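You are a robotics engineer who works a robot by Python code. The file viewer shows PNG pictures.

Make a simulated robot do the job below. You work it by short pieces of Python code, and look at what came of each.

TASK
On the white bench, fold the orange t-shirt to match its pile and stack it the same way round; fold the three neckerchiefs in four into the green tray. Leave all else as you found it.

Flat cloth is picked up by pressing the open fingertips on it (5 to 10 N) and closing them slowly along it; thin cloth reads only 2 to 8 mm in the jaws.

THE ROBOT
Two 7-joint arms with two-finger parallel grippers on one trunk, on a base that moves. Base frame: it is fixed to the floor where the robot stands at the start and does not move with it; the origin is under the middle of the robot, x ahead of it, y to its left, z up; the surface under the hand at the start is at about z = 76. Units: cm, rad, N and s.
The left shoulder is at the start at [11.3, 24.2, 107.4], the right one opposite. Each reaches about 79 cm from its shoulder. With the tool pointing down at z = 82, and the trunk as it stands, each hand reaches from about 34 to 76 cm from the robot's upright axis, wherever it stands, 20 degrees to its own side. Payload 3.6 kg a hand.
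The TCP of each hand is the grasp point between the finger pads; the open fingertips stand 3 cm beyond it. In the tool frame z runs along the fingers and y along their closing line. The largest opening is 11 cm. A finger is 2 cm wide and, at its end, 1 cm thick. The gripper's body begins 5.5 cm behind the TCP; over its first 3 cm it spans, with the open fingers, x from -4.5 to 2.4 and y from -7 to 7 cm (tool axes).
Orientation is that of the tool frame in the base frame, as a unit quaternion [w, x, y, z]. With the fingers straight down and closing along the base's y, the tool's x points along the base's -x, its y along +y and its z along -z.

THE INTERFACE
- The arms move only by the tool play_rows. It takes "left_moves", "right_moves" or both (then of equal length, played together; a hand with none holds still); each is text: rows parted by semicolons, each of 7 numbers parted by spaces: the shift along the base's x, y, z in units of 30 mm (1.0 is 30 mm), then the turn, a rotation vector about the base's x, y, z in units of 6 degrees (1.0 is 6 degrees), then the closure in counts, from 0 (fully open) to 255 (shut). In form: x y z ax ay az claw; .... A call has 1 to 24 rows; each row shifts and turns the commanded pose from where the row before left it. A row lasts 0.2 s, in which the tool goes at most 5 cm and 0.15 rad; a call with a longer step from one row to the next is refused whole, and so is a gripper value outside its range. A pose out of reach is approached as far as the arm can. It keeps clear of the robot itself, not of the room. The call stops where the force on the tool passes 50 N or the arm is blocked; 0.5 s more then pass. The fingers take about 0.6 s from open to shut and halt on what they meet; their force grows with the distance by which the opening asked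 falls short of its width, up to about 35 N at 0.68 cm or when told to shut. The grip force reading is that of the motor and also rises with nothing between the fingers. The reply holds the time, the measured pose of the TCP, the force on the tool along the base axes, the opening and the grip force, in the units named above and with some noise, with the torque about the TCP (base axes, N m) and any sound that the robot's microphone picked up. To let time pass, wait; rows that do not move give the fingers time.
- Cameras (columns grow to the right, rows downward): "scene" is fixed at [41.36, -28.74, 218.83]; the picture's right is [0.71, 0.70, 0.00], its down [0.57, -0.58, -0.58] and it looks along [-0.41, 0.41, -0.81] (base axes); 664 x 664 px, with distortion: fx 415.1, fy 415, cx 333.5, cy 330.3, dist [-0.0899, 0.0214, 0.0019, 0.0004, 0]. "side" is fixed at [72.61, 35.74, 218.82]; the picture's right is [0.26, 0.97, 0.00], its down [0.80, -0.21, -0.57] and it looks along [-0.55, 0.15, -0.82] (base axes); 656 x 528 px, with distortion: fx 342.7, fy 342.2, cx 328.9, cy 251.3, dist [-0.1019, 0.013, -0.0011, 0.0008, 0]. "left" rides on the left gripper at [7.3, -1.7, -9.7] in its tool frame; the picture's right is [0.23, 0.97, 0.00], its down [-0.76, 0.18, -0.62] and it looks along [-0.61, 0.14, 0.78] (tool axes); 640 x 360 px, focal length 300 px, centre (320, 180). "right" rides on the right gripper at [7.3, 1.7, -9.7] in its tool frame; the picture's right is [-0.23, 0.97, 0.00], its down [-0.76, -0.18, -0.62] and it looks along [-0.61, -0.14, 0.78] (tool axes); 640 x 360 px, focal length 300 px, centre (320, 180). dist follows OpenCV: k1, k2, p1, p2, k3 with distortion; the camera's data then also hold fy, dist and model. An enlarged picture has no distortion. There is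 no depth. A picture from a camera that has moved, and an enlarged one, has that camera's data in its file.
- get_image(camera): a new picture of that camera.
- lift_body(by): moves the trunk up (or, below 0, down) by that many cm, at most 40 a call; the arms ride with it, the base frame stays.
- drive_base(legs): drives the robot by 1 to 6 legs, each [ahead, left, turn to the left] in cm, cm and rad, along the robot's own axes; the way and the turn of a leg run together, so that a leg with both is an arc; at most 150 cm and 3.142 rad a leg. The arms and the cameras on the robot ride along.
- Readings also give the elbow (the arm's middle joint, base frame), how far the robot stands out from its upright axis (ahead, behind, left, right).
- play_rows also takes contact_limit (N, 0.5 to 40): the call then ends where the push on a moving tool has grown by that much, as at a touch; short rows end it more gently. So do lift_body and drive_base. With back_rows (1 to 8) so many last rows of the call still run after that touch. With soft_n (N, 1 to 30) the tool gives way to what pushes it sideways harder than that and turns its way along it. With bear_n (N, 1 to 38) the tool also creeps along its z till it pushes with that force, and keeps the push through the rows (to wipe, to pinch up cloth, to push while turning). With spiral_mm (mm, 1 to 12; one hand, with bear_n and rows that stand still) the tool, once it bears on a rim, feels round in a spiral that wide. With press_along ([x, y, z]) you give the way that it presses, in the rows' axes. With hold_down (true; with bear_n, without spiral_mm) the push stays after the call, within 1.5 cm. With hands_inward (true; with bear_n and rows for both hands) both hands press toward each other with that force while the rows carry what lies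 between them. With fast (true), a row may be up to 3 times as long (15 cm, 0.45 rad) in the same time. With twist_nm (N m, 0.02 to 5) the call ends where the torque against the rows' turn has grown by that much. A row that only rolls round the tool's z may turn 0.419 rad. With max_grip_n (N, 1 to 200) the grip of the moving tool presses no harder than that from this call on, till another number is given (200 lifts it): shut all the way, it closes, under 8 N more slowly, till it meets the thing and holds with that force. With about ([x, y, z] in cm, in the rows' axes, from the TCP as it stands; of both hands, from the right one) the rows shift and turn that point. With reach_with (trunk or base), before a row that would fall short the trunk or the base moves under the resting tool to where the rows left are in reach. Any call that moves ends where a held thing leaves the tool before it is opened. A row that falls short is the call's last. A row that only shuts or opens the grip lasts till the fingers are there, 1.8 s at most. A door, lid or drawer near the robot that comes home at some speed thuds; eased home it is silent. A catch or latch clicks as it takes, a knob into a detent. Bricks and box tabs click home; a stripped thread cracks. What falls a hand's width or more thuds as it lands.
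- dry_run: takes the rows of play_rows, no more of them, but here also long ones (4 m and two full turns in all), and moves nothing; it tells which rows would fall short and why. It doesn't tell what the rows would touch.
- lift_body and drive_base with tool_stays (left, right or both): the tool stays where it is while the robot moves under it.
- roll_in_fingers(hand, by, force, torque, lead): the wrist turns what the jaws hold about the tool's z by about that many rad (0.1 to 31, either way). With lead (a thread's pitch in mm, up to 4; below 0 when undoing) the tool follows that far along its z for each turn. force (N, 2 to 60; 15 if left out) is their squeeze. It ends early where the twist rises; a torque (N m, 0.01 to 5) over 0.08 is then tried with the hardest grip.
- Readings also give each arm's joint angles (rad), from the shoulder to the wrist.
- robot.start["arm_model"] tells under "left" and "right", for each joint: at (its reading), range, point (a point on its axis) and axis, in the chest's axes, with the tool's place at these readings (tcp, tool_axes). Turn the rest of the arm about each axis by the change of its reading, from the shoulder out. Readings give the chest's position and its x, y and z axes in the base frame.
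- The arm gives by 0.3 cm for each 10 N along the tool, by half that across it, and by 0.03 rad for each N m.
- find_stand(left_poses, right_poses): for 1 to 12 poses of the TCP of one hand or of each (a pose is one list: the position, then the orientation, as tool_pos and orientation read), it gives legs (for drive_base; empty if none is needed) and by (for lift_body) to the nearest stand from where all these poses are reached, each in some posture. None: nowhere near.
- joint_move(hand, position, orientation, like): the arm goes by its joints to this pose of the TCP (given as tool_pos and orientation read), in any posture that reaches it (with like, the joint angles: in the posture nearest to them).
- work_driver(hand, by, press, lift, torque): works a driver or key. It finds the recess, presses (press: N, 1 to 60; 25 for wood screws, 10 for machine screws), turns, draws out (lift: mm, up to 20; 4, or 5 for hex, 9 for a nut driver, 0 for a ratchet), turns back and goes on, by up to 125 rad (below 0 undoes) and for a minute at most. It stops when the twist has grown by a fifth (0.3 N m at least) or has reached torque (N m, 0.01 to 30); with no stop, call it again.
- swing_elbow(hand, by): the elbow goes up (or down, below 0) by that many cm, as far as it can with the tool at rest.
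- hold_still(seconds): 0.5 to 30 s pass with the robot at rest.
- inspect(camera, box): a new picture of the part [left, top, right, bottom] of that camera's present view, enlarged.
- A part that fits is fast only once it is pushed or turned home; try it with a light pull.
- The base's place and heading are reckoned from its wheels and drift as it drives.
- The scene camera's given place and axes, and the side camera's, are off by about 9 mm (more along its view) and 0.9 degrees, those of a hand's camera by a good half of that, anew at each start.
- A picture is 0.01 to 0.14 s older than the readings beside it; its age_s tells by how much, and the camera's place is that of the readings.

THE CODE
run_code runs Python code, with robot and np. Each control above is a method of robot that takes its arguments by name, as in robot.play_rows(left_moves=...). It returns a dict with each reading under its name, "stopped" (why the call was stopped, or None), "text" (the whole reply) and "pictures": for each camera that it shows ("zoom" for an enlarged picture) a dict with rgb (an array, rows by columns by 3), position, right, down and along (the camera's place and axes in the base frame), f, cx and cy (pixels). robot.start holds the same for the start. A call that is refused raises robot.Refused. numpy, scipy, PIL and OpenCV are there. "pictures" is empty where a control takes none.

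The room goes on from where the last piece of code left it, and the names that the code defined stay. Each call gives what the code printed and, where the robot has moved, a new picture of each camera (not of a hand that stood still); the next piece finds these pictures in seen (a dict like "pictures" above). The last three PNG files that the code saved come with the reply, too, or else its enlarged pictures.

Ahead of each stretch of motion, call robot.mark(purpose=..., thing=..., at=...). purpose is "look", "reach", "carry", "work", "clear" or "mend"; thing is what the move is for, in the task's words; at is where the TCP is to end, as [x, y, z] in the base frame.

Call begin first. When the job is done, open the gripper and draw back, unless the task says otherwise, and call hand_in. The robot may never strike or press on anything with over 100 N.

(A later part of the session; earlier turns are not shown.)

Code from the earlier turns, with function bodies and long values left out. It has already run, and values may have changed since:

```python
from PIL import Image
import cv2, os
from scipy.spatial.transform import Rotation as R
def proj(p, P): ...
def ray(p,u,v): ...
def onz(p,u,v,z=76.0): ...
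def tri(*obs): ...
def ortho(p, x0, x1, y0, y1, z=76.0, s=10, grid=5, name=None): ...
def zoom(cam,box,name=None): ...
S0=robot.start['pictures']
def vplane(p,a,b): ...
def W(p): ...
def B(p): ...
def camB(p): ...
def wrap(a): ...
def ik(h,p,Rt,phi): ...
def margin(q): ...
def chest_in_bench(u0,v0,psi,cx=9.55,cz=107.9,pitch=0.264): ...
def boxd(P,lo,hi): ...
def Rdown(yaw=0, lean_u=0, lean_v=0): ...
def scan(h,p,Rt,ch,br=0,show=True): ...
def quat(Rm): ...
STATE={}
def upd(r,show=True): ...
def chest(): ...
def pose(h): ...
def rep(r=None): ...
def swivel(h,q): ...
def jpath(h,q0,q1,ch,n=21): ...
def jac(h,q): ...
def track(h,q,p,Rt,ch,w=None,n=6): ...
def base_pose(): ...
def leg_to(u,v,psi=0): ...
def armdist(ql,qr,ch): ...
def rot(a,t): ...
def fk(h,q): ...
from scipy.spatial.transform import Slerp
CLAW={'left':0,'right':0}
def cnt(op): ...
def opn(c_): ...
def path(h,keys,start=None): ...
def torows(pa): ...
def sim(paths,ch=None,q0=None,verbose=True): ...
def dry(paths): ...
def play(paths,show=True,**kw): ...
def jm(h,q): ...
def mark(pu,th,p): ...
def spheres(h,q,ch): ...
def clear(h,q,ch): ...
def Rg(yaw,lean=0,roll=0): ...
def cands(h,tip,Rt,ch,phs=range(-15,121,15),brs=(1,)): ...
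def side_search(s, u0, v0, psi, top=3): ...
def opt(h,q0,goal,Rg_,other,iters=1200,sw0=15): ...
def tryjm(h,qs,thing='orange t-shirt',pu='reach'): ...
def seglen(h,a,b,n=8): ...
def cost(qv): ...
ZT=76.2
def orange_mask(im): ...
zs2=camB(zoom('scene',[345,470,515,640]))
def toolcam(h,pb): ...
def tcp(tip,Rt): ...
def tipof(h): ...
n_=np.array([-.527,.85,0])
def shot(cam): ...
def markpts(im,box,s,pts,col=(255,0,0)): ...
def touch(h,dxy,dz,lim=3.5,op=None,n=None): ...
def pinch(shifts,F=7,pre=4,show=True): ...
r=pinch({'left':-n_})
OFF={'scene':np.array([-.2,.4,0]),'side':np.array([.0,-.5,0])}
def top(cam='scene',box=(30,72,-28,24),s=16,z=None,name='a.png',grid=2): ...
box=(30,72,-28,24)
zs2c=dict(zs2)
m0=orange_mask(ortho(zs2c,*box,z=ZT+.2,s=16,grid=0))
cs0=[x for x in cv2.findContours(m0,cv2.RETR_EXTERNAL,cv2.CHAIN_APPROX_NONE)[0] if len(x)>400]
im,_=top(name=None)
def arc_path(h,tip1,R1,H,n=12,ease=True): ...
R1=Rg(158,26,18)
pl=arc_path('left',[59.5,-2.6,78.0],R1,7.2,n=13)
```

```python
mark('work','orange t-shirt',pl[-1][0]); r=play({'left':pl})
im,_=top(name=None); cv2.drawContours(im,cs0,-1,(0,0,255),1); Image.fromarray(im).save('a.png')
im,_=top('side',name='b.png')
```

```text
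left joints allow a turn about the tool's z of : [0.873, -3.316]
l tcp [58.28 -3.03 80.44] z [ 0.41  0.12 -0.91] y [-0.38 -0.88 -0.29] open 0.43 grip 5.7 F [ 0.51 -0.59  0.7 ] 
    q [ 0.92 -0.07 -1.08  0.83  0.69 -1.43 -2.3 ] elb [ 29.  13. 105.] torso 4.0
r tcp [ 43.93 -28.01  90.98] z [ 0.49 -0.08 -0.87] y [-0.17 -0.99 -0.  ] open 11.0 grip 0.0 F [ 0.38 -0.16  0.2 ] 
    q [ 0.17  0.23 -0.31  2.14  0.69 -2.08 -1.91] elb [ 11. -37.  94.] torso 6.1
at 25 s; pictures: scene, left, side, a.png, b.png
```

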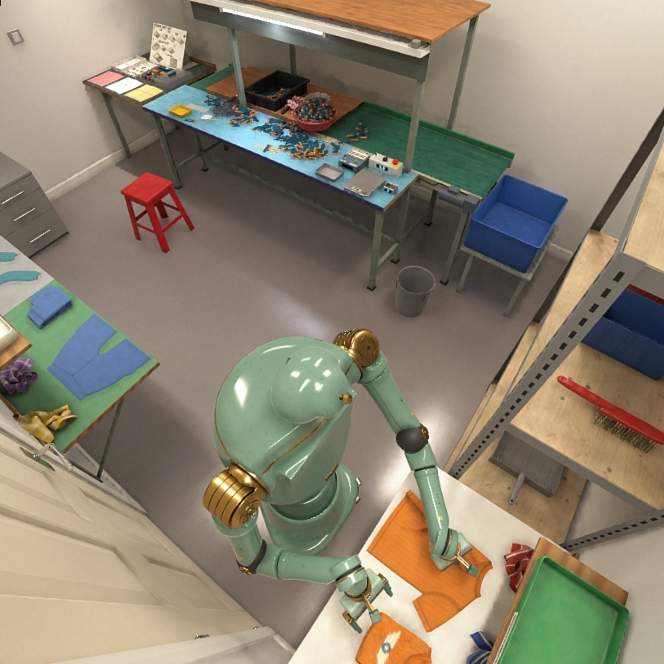

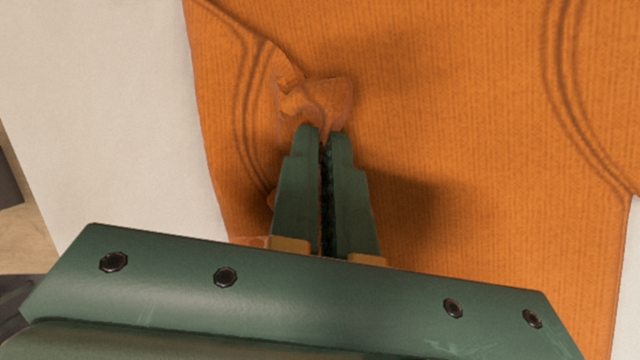

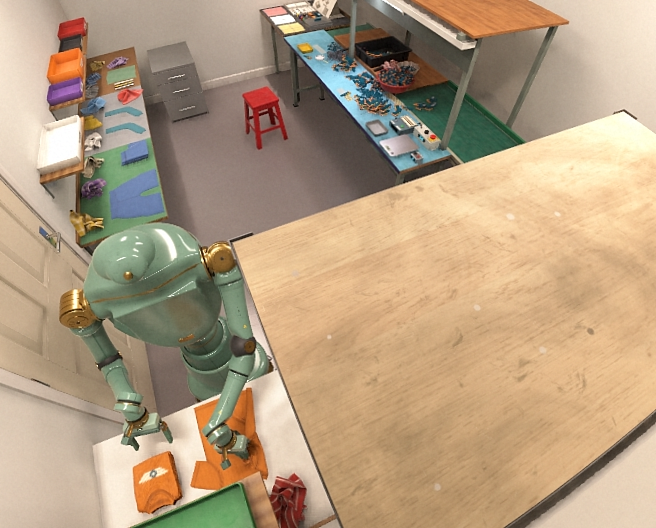

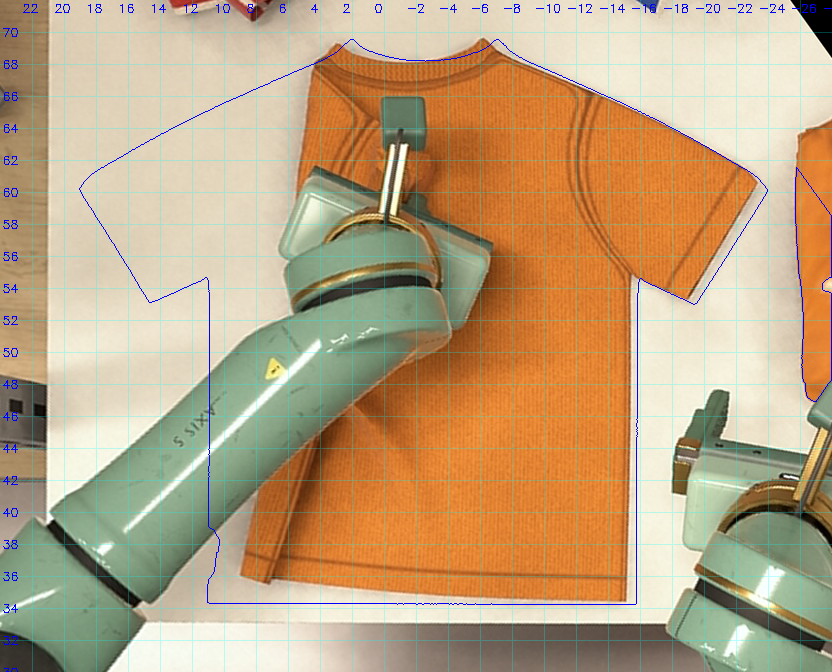

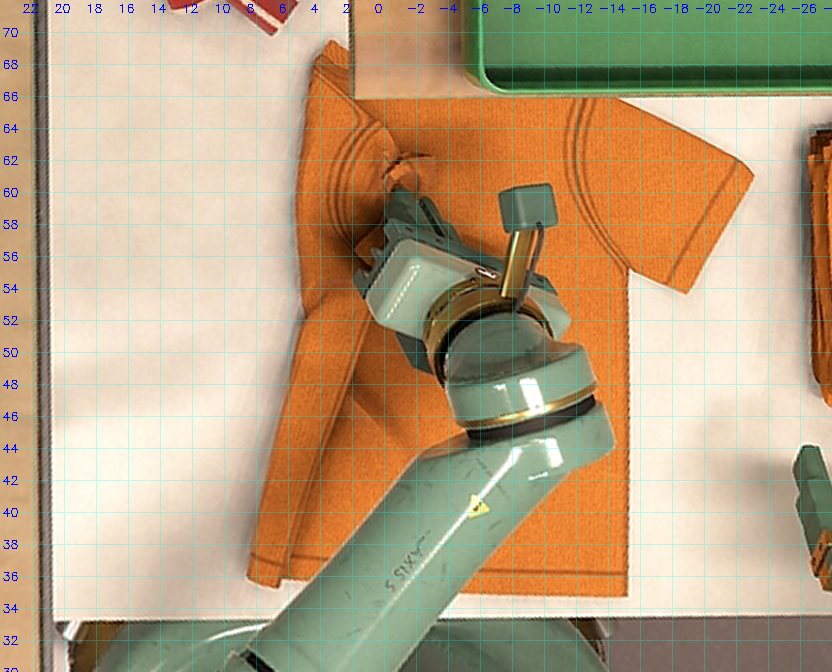

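```python
p,Rt=pose('left'); t0=tipof('left'); m_=np.array([-.37,-.93,0])
Ra=Rg(160,26,8); Rh=Rg(185,14)
pl=path('left',[(2,tcp(t0+[.3,.6,0],Rt),Rt,0),(3,tcp(t0+[.3,.6,0]+1.0*m_,Rt),Rt,2.6),(4,tcp(t0+[.3,.6,-.2]+4.0*m_,Ra),Ra,2.6),(3,tcp([55,-5.5,83],Rg(166,24)),Rg(166,24),3.2),(7,tcp([38,5.5,81.5],Rh),Rh,3.6)])
pl=[(a,b,255 if i<=2 else min(c_,215)) if i>0 else (a,b,c_) for i,(a,b,c_) in enumerate(pl)]
sim({'left':pl}); print([x[2] for x in pl])
mark('clear','orange t-shirt',pl[12][0]); r=play({'left':pl[:13]},show=False); 
mark('reach','orange t-shirt',pl[-1][0]); r=play({'left':pl[12:]})
im,_=top(name=None); cv2.drawContours(im,cs0,-1,(0,0,255),1); Image.fromarray(im).save('a.png')
im,_=top('side',name='b.png')
```

```text
sim 19 rows {'l.torso': (3.86, 5)}
    left [ 0.31  0.34 -0.76  2.01  0.99 -2.2  -1.45] sw 23
[255, 255, 255, 215, 215, 195, 195, 195, 195, 195, 190, 186, 181, 180, 178, 177, 176, 175, 173, 172]
   left joints allow a turn about the tool's z of : [1.92, -1.571]
l tcp [37.28  5.49 84.49] z [ 0.24  0.02 -0.97] y [ 0.09 -1.    0.  ] open 3.55 grip 0.0 F [ 0.12 -0.53 -0.1 ] 
    q [ 0.31  0.35 -0.76  2.02  1.   -2.2  -1.45] elb [14. 26. 96.] camarm 6.8
r tcp [ 43.93 -28.01  90.98] z [ 0.49 -0.08 -0.87] y [-0.17 -0.99 -0.01] open 11.0 grip 0.1 F [0.21 0.07 0.2 ] 
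    q [ 0.18  0.23 -0.31  2.15  0.69 -2.08 -1.91] elb [ 11. -37.  94.] torso 6.1
at 30 s; pictures: scene, left, side, a.png, b.png
```

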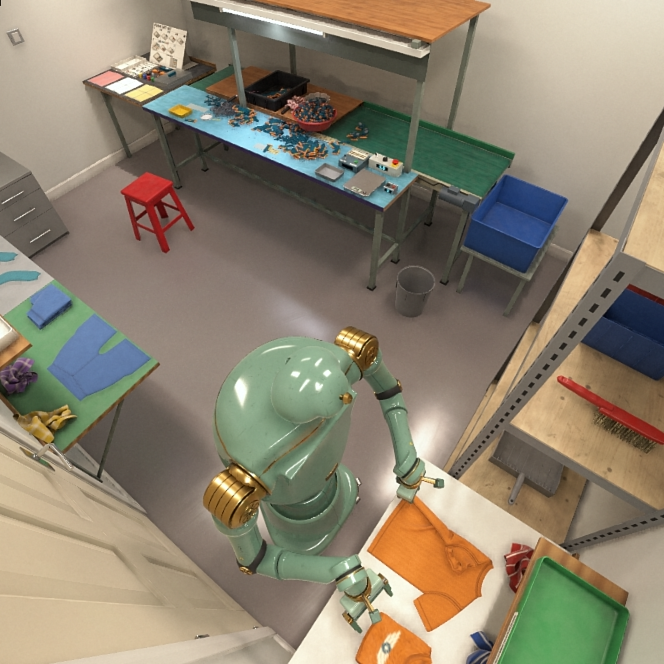

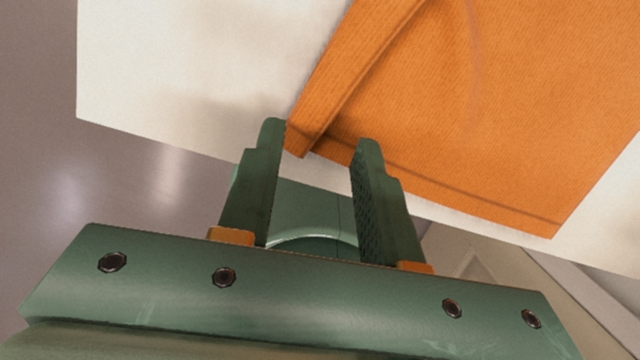

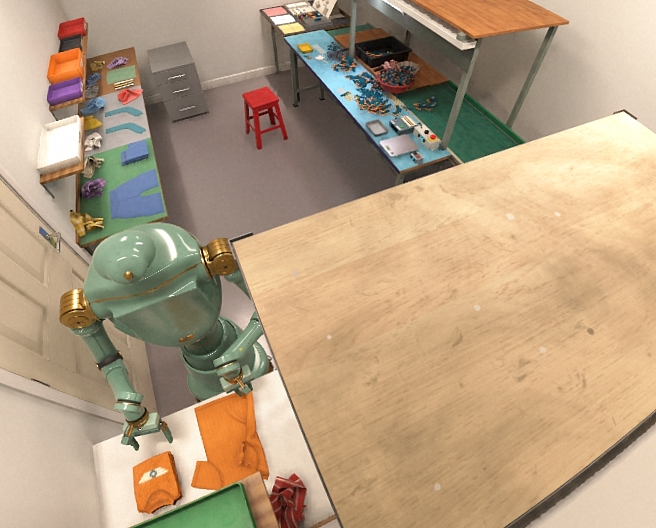

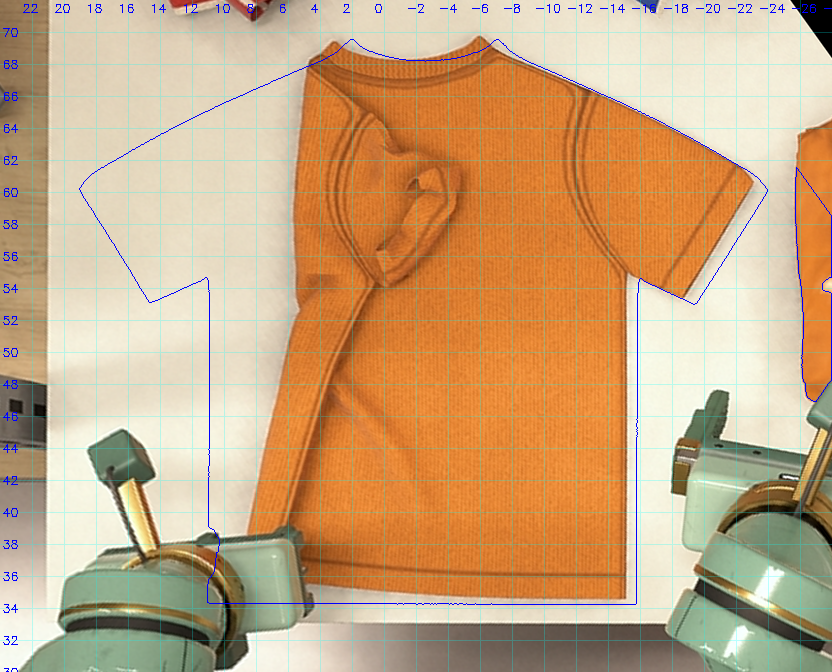

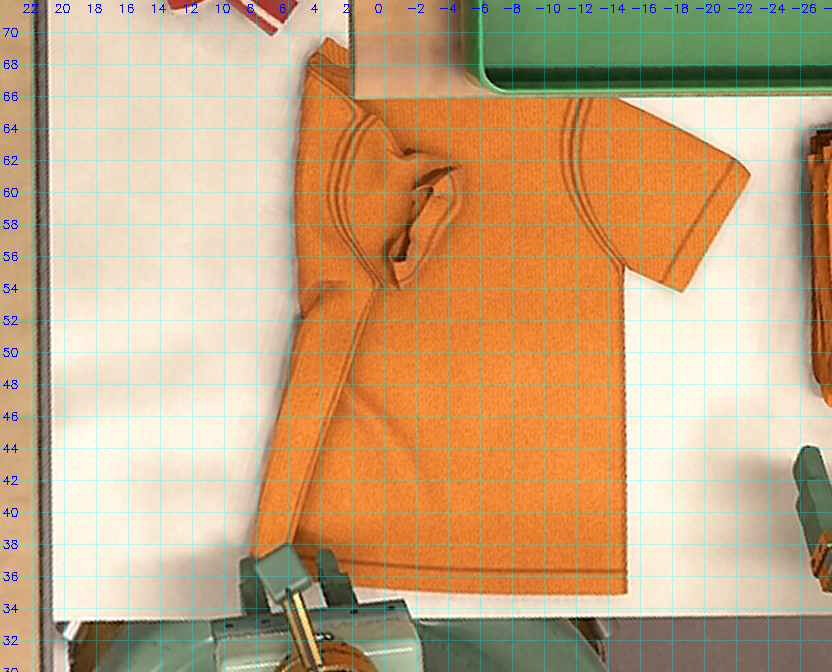

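```python
zl=camB(zoom('left',[230,70,390,190],'a.png'))
bx=(31,50,-4,14); im=ortho(camB(seen['left']),*bx,z=76.6,s=40,grid=1); Image.fromarray(im).save('b.png')
im,zp=top('side',box=(50,68,-10,8),s=40,name='c.png')
```

```text
at 30 s; pictures: a.png, b.png, c.png
```

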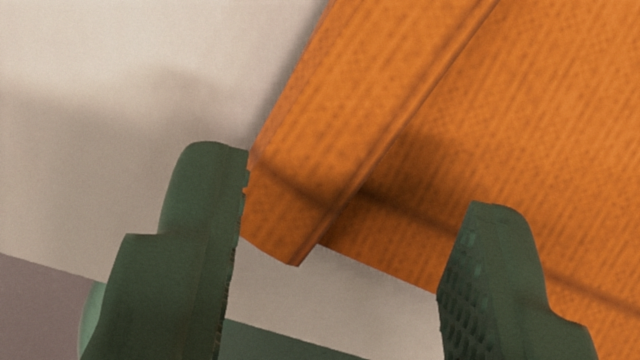

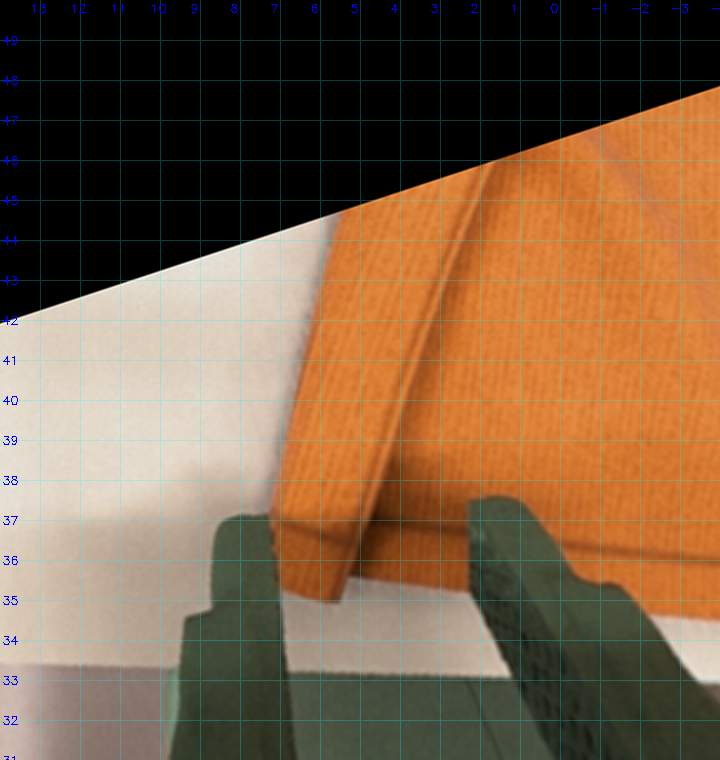

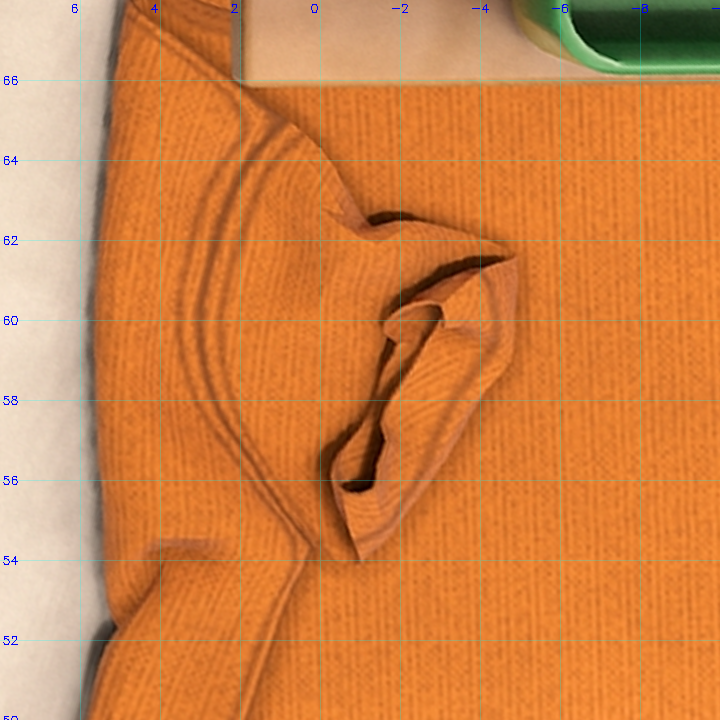

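```python
def pinch(shifts,F=7,pre=3,show=True,step=0.6):
    paths={}
    n=max(int(np.ceil((STATE[h+'_opening']-1.3)/step)) for h in shifts); n=max(n,2)
    for h,d in shifts.items():
        p,Rt=pose(h); o0=opn(CLAW[h]); ops=list(np.linspace(o0,1.35,n+1)[1:])+[0,0,0]; d=np.array(d,float)
        pa=[(p,Rt,CLAW[h])]*(pre+1); cl=[CLAW[h]]+[cnt(o) for o in ops]; ops=ops+[0]
        for o,c_ in zip(ops,cl): pa.append((p+d*(o0-max(o,.5))/2,Rt,c_))
        paths[h]=pa
    if F: return play(paths,bear_n=F,press_along=[0,0,-1],show=show)
    return play(paths,show=show)
Rt=Rg(168,5,-3); yv=np.array([np.sin(np.radians(12)),np.cos(np.radians(12)),0])
ctr=np.array([37.4,7.55,0])-1.8*yv
pl=path('left',[(3,tcp(ctr+[0,0,78.0],Rt),Rt,None)]); sim({'left':pl})
mark('reach','orange t-shirt',tcp(ctr+[0,0,76.6],Rt)); play({'left':pl},show=False)
p=pose('left')[0]; r=play({'left':path('left',[(6,p-[0,0,2.0],None,None)])},contact_limit=2.0); print(tipof('left'))
zl=camB(zoom('left',[230,70,390,190],'a.png'))
```

```text
sim 3 rows {}
    left [ 0.37  0.42 -0.79  1.89  1.15 -2.03 -1.82] sw 32
STOPPED: stopped in row 6 (left hand): the force on the tool changed by as much as was asked; the commanded pose now lies on the row's line, as far along as the tool got
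   left joints allow a turn about the tool's z of : [1.222, -2.269]
   stopped in row 6 (left hand) : the force on the tool changed by as much as was asked; the commanded pose now lies on the row's line, as far along as the tool got
l tcp [36.83  5.96 79.49] z [ 0.08 -0.07 -0.99] y [-0.21 -0.98  0.05] open 3.55 grip 0.5 F [ 0.17 -0.23  1.  ] 
    q [ 0.36  0.41 -0.81  1.84  1.1  -1.95 -1.87] elb [15. 28. 97.] table 7.9
r tcp [ 43.91 -28.03  90.97] z [ 0.49 -0.08 -0.87] y [-0.17 -0.99 -0.  ] open 11.0 grip 0.1 F [ 0.38 -0.16  0.  ] 
    q [ 0.18  0.23 -0.31  2.15  0.69 -2.08 -1.91] elb [ 11. -37.  94.] torso 6.1
[37.08  5.74 76.51]
at 33 s; pictures: scene, left, side, a.png
```

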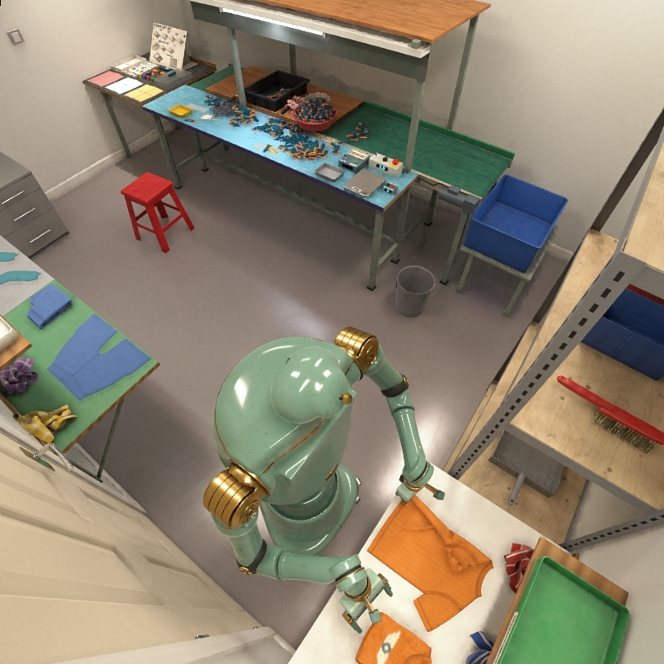

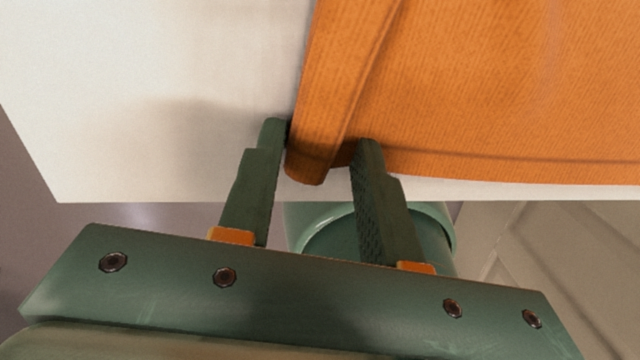

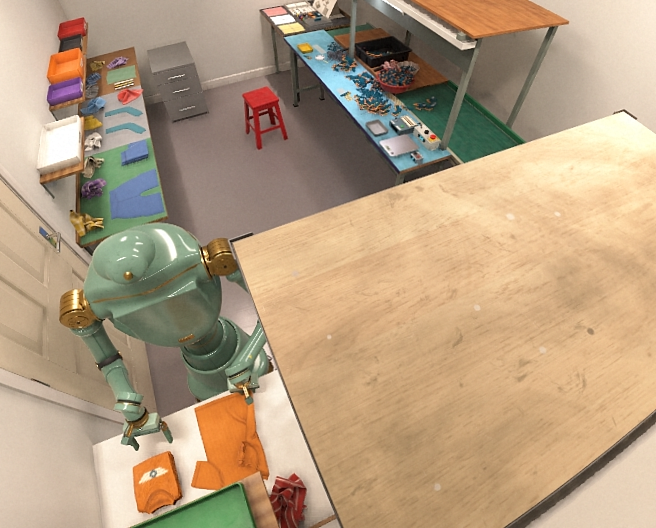

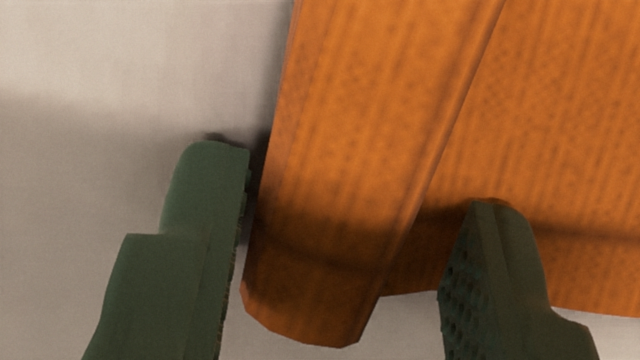

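```python
p,Rt=pose('left'); o0=3.6; ops=[3.6,3.0,2.4,1.85,1.3,0,0,0]; sh=[3.0,2.4,1.85,1.3,.6,.5,.5,.5]
pa=[(p,Rt,CLAW['left']),(p+[0,0,.08],Rt,CLAW['left'])]+[(p+[0,0,.08]+yv*(o0-s)/2*0.85,Rt,CLAW['left'] if i==0 else cnt(o)) for i,(o,s) in enumerate(zip(ops,sh))]
mark('work','orange t-shirt',pa[-1][0]); r=play({'left':pa}); print(tipof('left'))
zl=camB(zoom('left',[220,40,420,190],'a.png'))
im,_=top('side',name='b.png')
```

```text
left_mean force : [-0.02, -0.43, 0.82]
   right_mean force : [0.34, -0.03, -0.06]
   left joints allow a turn about the tool's z of : [1.222, -2.443]
l tcp [37.03  7.22 79.54] z [ 0.09 -0.07 -0.99] y [-0.21 -0.98  0.05] open 0.47 grip 35.2 F [-0.08 -0.49  0.7 ] 
    q [ 0.36  0.45 -0.79  1.85  1.11 -1.94 -1.89] elb [15. 29. 97.] table 7.9
r tcp [ 43.92 -28.02  90.97] z [ 0.49 -0.08 -0.87] y [-0.17 -0.99 -0.  ] open 11.0 grip 0.1 F [ 0.39 -0.06 -0.1 ] 
    q [ 0.18  0.23 -0.31  2.15  0.69 -2.08 -1.91] elb [ 11. -37.  94.] torso 6.1
[37.29  7.01 76.56]
at 37 s; pictures: scene, left, side, a.png, b.png
```

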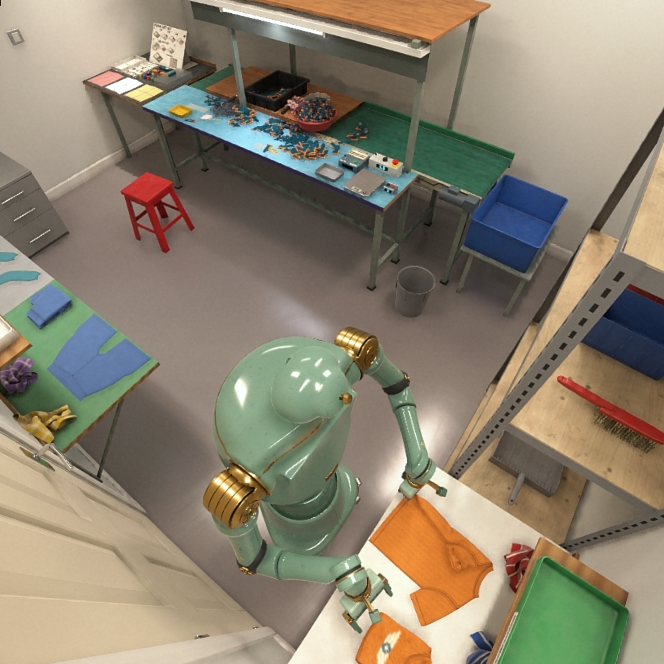

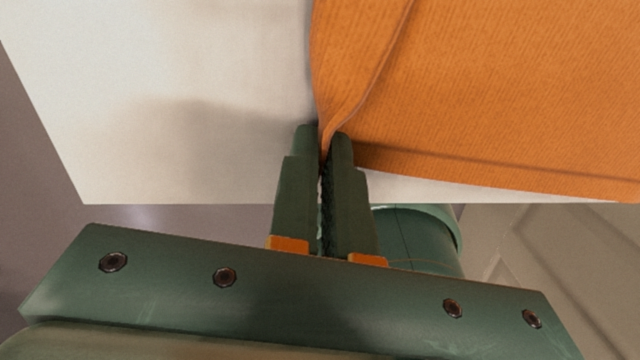

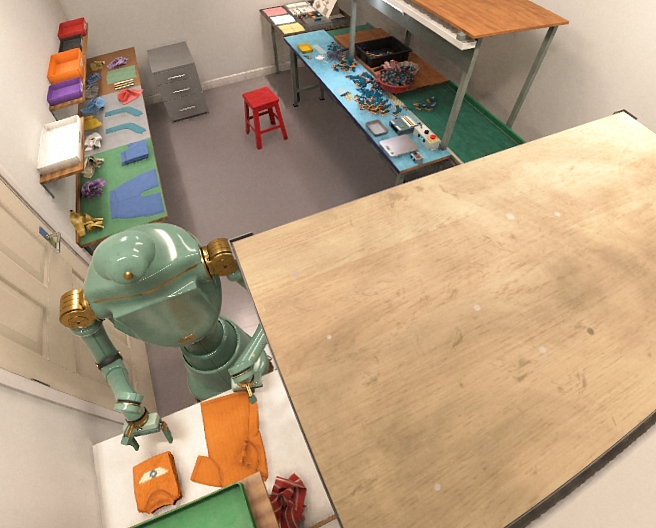

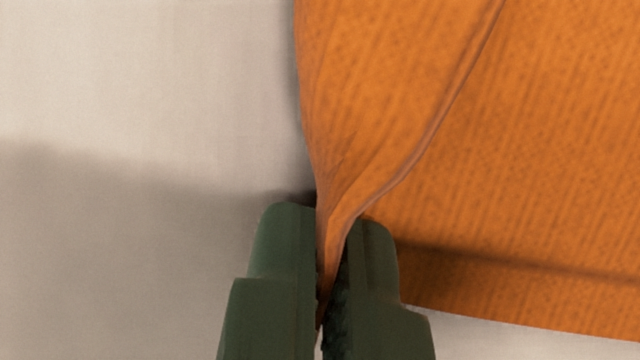

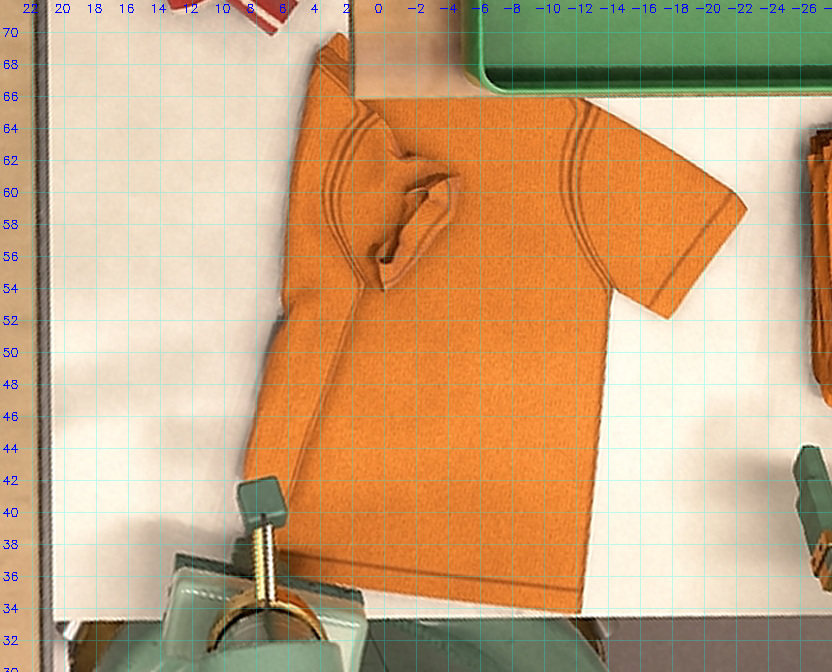

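```python
p,Rt=pose('left'); t0=tipof('left'); Rb=Rg(174,5,-3); yv=np.array([np.sin(np.radians(6)),np.cos(np.radians(6)),0])
t1_=t0+[-.4,.3,.55]
pl=path('left',[(2,tcp(t1_,Rb),Rb,0),(2,tcp(t1_-1.2*yv,Rb),Rb,None),(4,tcp(t1_-3.4*yv+[0,0,.05],Rb),Rb,None)])
pl=[(a,b,255 if i<=2 else cnt(3.0)) for i,(a,b,c_) in enumerate(pl)]
mark('mend','orange t-shirt',pl[-1][0]); r=play({'left':pl}); print(tipof('left'))
zl=camB(zoom('left',[200,30,420,195],'a.png'))
im,_=top('side',name='b.png')
```

```text
left joints allow a turn about the tool's z of : [1.396, -2.094]
l tcp [36.31  4.1  80.19] z [ 0.08 -0.05 -1.  ] y [-0.11 -0.99  0.04] open 3.06 grip 0.1 F [-0.21 -0.07 -0.1 ] 
    q [ 0.37  0.36 -0.83  1.85  1.1  -2.04 -1.69] elb [15. 26. 96.] camarm 7.5
r tcp [ 43.93 -28.02  90.97] z [ 0.49 -0.08 -0.87] y [-0.17 -0.99 -0.  ] open 11.0 grip 0.0 F [ 0.39 -0.06  0.1 ] 
    q [ 0.18  0.23 -0.31  2.15  0.69 -2.08 -1.91] elb [ 11. -37.  94.] torso 6.1
[36.56  3.95 77.2 ]
at 39 s; pictures: scene, left, side, a.png, b.png
```

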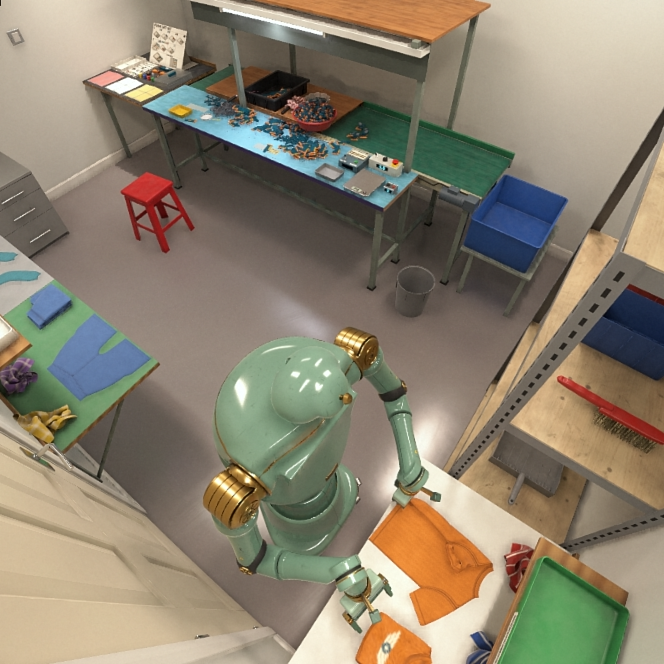

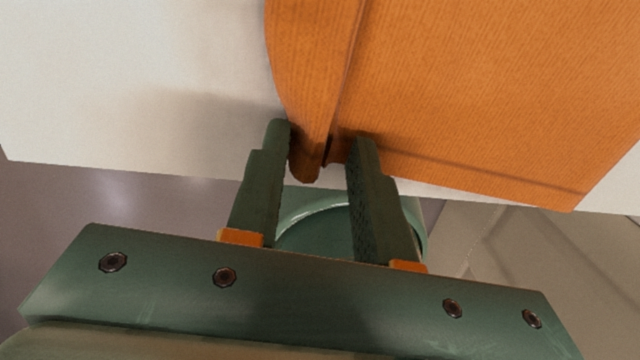

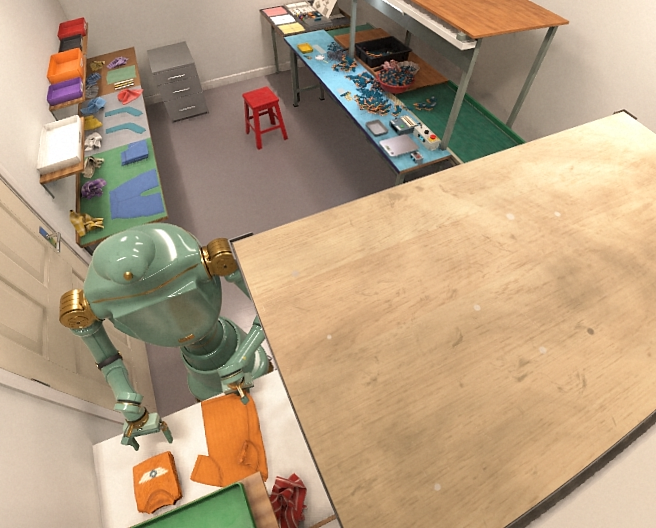

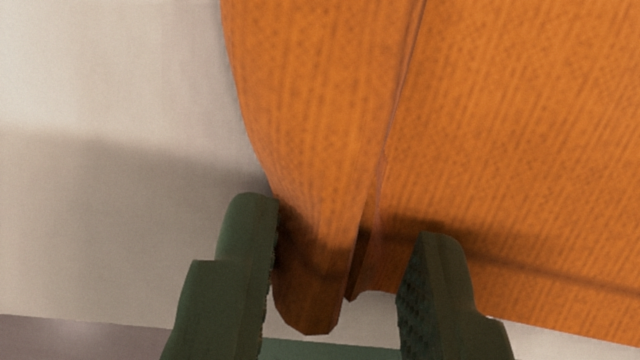

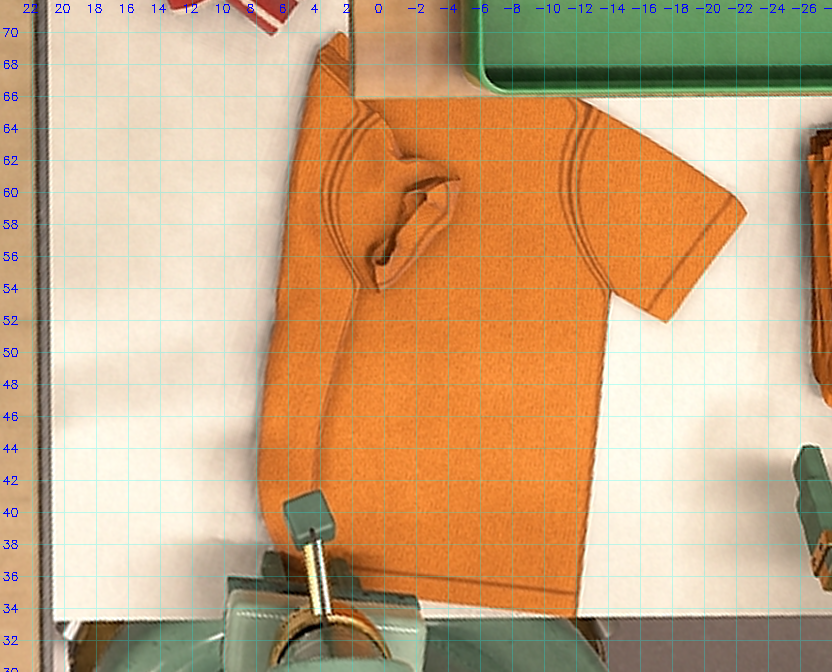

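```python
def zoomat(cam,P,rad,name=None):
    p=camB(robot.get_image(camera=cam)['pictures'][cam]); uv=proj(p,np.array(P,float)); d=(np.array(P)-p['position'])@p['along']; k=rad*p['f']/d; H,Wd=p['rgb'].shape[:2]
    b=[max(0,uv[0]-k*Wd/H),max(0,uv[1]-k),min(Wd,uv[0]+k*Wd/H),min(H,uv[1]+k)]
    if b[2]-b[0]<8 or b[3]-b[1]<8: print(cam,'not in view',uv); return None
    z_=camB(zoom(cam,b,name))
    if cam in OFF: z_['position']=z_['position']-OFF[cam]
    return z_
za=zoomat('right',[37,5,77.5],7,'a.png'); zb=zoomat('scene',[39,5,77.5],9,'b.png'); zc=zoomat('side',[39,5,77.5],9,'c.png')
```

```text
at 39 s; pictures: a.png, b.png, c.png
```

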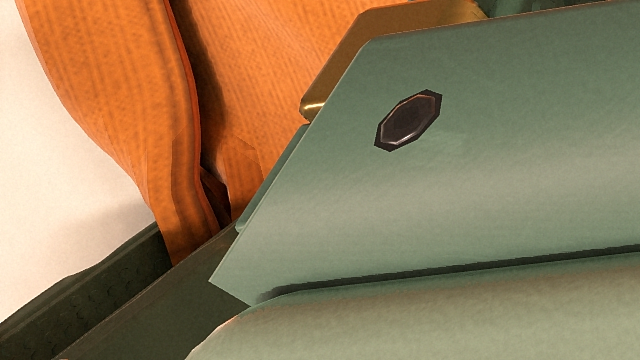

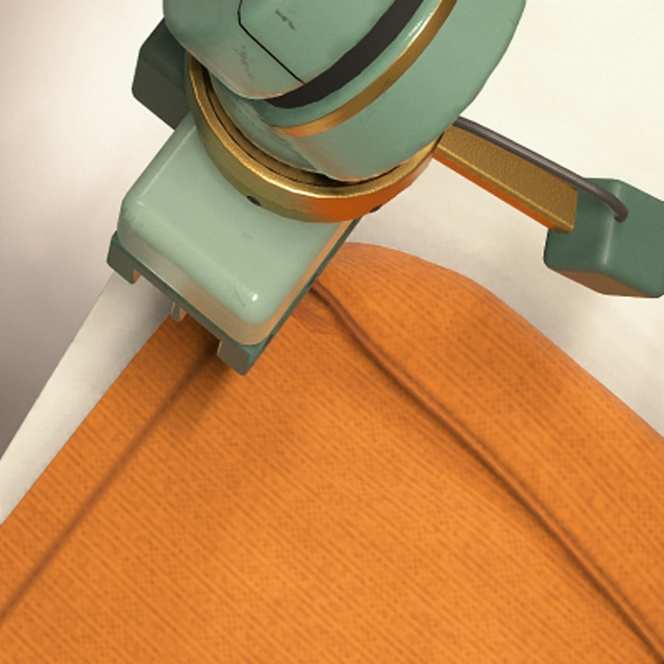

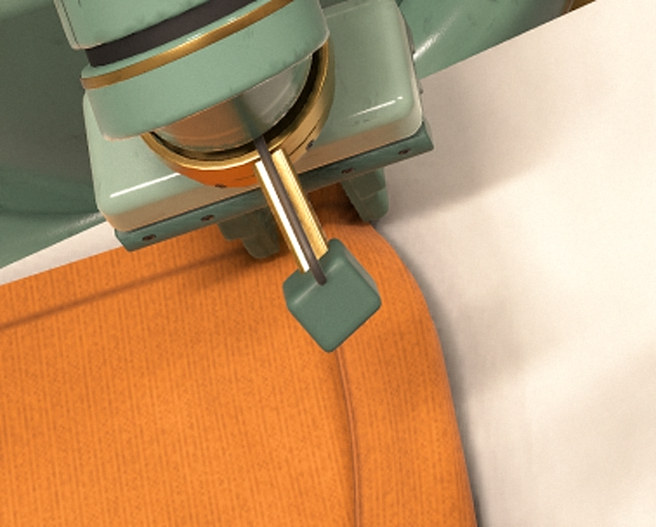

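```python
print(zl['position'],za['position'])
for nm,px in(('arch end',(320,333)),('ridge end',(350,299)),('base hem',(385,292)),('arch hemline',(320,268)),('flap edge',(352,262)),('ridge far',(385,150))):
    print(nm,[onz(zl,*px,z) for z in(76.5,77.5,78.5)])
za2=dict(za); za2['position']=za['position']+[-.4,-.9,0]
print(tri((zl,320,268),(za2,185,205)),tri((zl,352,262),(za2,218,222)),tri((zl,368,232),(za2,232,178)))
print(tipof('left'))
```

```text
[42.88  5.57 90.45] [ 45.07 -29.97 103.15]
arch end [array([33.36,  4.13, 76.5 ]), array([34.04,  4.23, 77.5 ]), array([34.73,  4.33, 78.5 ])]
ridge end [array([34.45,  3.48, 76.5 ]), array([35.06,  3.63, 77.5 ]), array([35.66,  3.78, 78.5 ])]
base hem [array([34.73,  2.63, 76.5 ]), array([35.31,  2.84, 77.5 ]), array([35.9 ,  3.05, 78.5 ])]
arch hemline [array([35.27,  4.32, 76.5 ]), array([35.81,  4.41, 77.5 ]), array([36.36,  4.5 , 78.5 ])]
flap edge [array([35.5 ,  3.56, 76.5 ]), array([36.03,  3.71, 77.5 ]), array([36.56,  3.85, 78.5 ])]
ridge far [array([38.31,  3.19, 76.5 ]), array([38.64,  3.36, 77.5 ]), array([38.97,  3.53, 78.5 ])]
(array([37.57,  4.4 , 78.78]), [0.94, 0.94]) (array([37.07,  3.79, 78.38]), [0.51, 0.51]) (array([37.81,  3.45, 77.86]), [0.78, 0.78])
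[36.56  3.95 77.2 ]
at 39 s; pictures: none, as the robot has not moved
```

```python
t1_=np.array([36.4,4.3,78.0])
pl=path('left',[(2,tcp(t1_,Rb),Rb,None),(3,None,None,1.3),(1,None,None,0),(1,None,None,0)])
mark('mend','orange t-shirt',pl[-1][0]); r=play({'left':pl}); print(tipof('left'))
zl=camB(zoom('left',[200,30,420,195],'a.png')); za=zoomat('right',[37,5,77.5],7,'b.png')
```

```text
left_mean force : [0.05, -0.12, -0.24]
   right_mean force : [0.3, 0.06, 0.03]
   left joints allow a turn about the tool's z of : [1.396, -2.094]
l tcp [36.17  4.52 80.93] z [ 0.09 -0.07 -0.99] y [-0.1  -0.99  0.06] open 0.4 grip 35.3 F [ 0.08 -0.11  0.  ] 
    q [ 0.35  0.37 -0.8   1.89  1.12 -2.06 -1.69] elb [15. 27. 96.] camarm 7.5
r tcp [ 43.93 -28.01  90.97] z [ 0.49 -0.08 -0.87] y [-0.17 -0.99 -0.  ] open 11.0 grip 0.0 F [0.31 0.05 0.1 ] 
    q [ 0.18  0.23 -0.31  2.15  0.69 -2.08 -1.91] elb [ 11. -37.  94.] torso 6.1
[36.43  4.31 77.95]
at 42 s; pictures: scene, left, side, a.png, b.png
```

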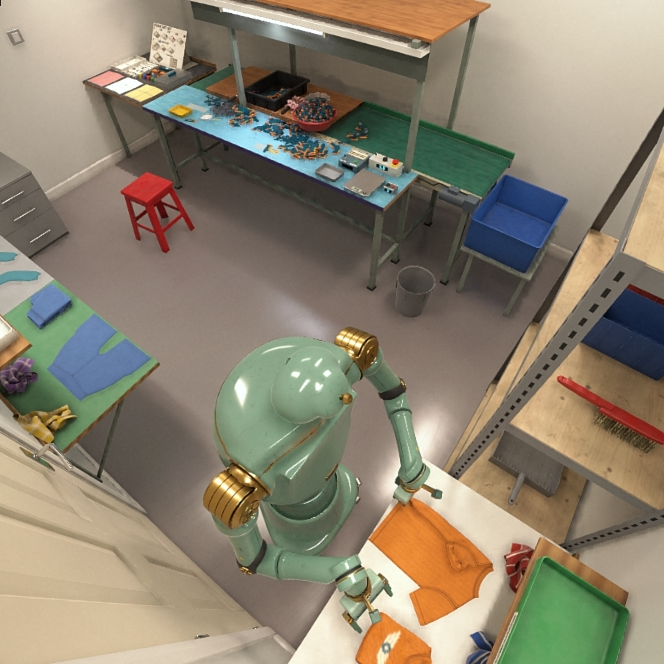

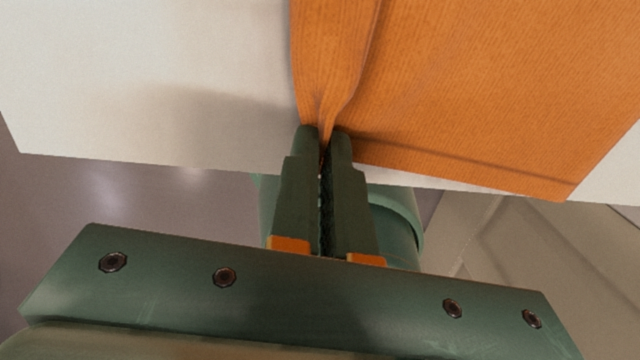

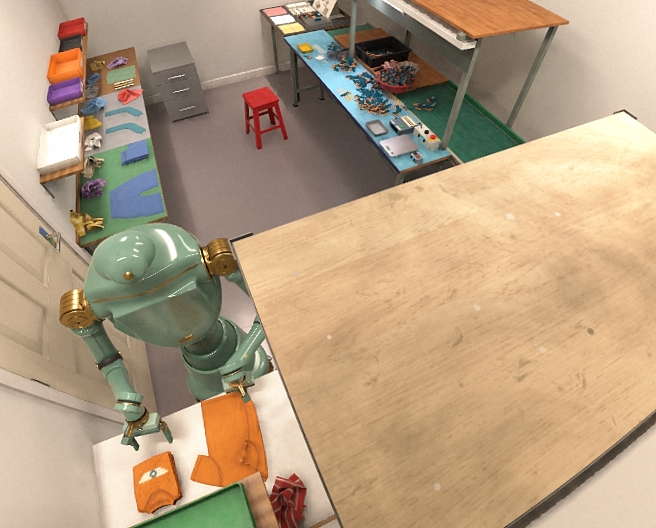

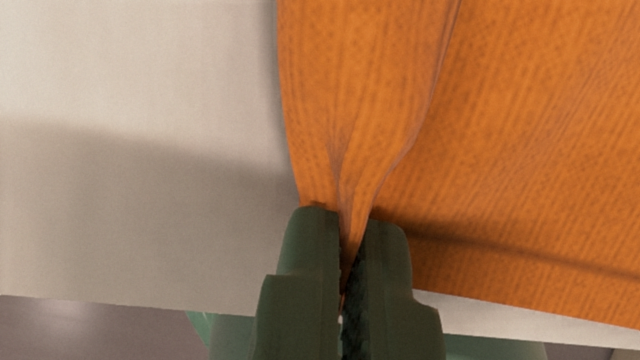

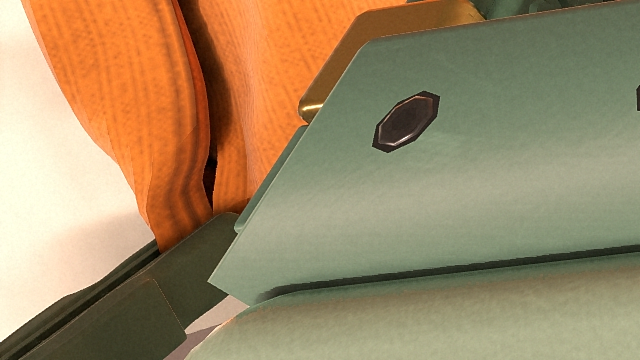

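```python
pl=path('left',[(5,tcp([36.8,8.6,79.6],Rb),Rb,None)])
mark('mend','orange t-shirt',pl[-1][0]); r=play({'left':pl}); print(tipof('left'))
za=zoomat('right',[38,6,77.5],8,'a.png'); im,_=top('side',name='b.png')
```

```text
left joints allow a turn about the tool's z of : [1.396, -2.618]
l tcp [36.57  8.72 82.55] z [ 0.09 -0.06 -0.99] y [-0.1  -0.99  0.05] open 0.4 grip 35.0 F [ 0.28 -0.15 -0.2 ] 
    q [ 0.35  0.48 -0.74  1.97  1.22 -2.08 -1.7 ] elb [15. 30. 98.] camarm 7.5
r tcp [ 43.93 -28.01  90.97] z [ 0.49 -0.08 -0.87] y [-0.17 -0.99 -0.  ] open 11.0 grip 0.1 F [ 0.28 -0.15  0.  ] 
    q [ 0.18  0.23 -0.31  2.15  0.69 -2.08 -1.91] elb [ 11. -37.  94.] torso 6.1
[36.83  8.54 79.57]
at 44 s; pictures: scene, left, side, a.png, b.png
```

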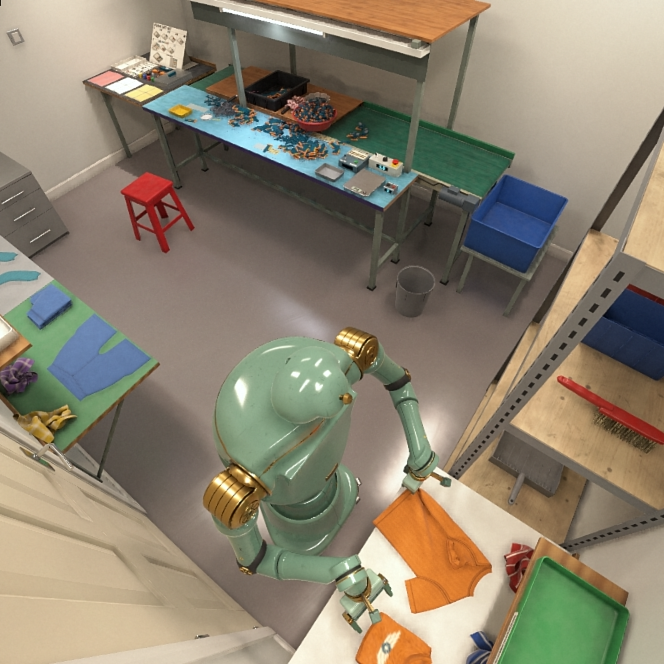

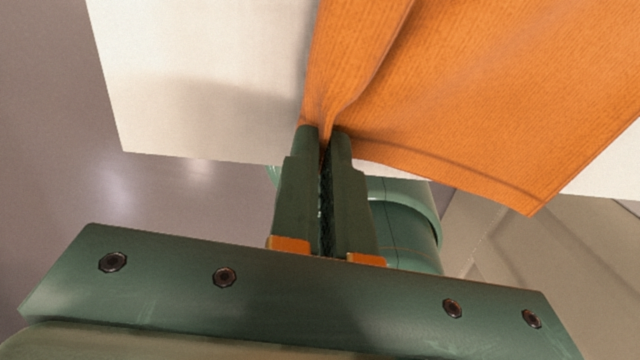

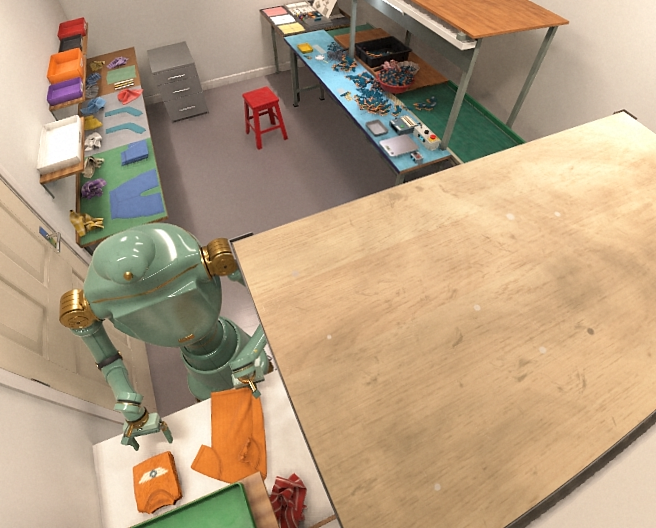

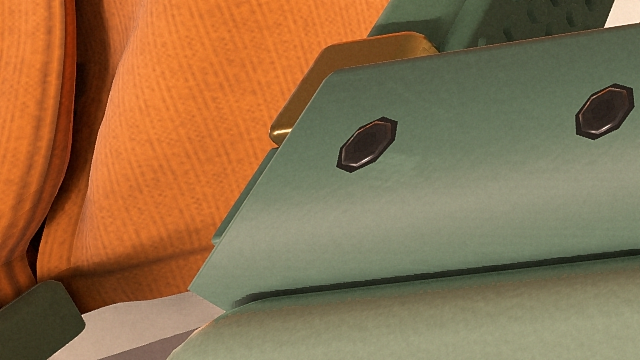

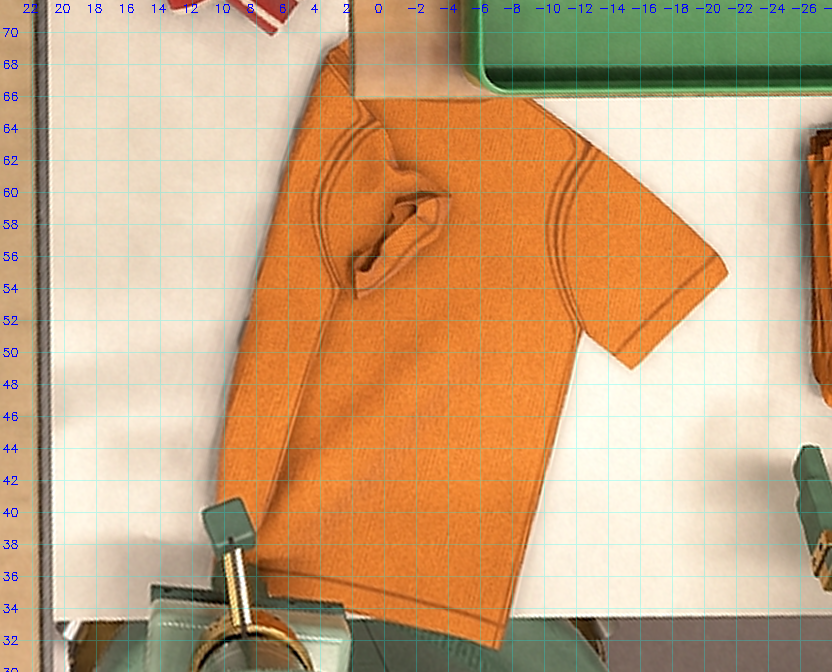

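```python
Rb=Rg(166,5,0); yv=np.array([np.sin(np.radians(14)),np.cos(np.radians(14)),0])
pl=path('left',[(3,tcp([36.9,7.9,77.8],Rb),Rb,None),(4,tcp([36.8,7.6,76.3],Rb),Rb,None)])
mark('mend','orange t-shirt',pl[-1][0]); r=play({'left':pl},contact_limit=2.5); print(tipof('left'))
CLAW['left']=255
zl=camB(zoom('left',[200,30,420,195],'a.png')); za=zoomat('right',[38,6,77.5],8,'b.png')
```

```text
STOPPED: stopped in row 7 (left hand): the force on the tool changed by as much as was asked; the commanded pose now lies on the row's line, as far along as the tool got
   left joints allow a turn about the tool's z of : [1.222, -2.443]
   stopped in row 7 (left hand) : the force on the tool changed by as much as was asked; the commanded pose now lies on the row's line, as far along as the tool got
l tcp [36.61  7.75 80.07] z [ 0.08 -0.02 -1.  ] y [-0.24 -0.97 -0.  ] open 0.4 grip 35.0 F [ 0.28 -0.15  0.8 ] 
    q [ 0.37  0.45 -0.82  1.88  1.13 -2.02 -1.85] elb [15. 29. 97.] camarm 7.9
r tcp [ 43.91 -28.03  90.97] z [ 0.49 -0.08 -0.87] y [-0.17 -0.99 -0.  ] open 11.0 grip 0.1 F [0.11 0.08 0.  ] 
    q [ 0.18  0.23 -0.31  2.15  0.69 -2.08 -1.91] elb [ 11. -37.  94.] torso 6.1
[36.86  7.69 77.08]
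at 46 s; pictures: scene, left, side, a.png, b.png
```

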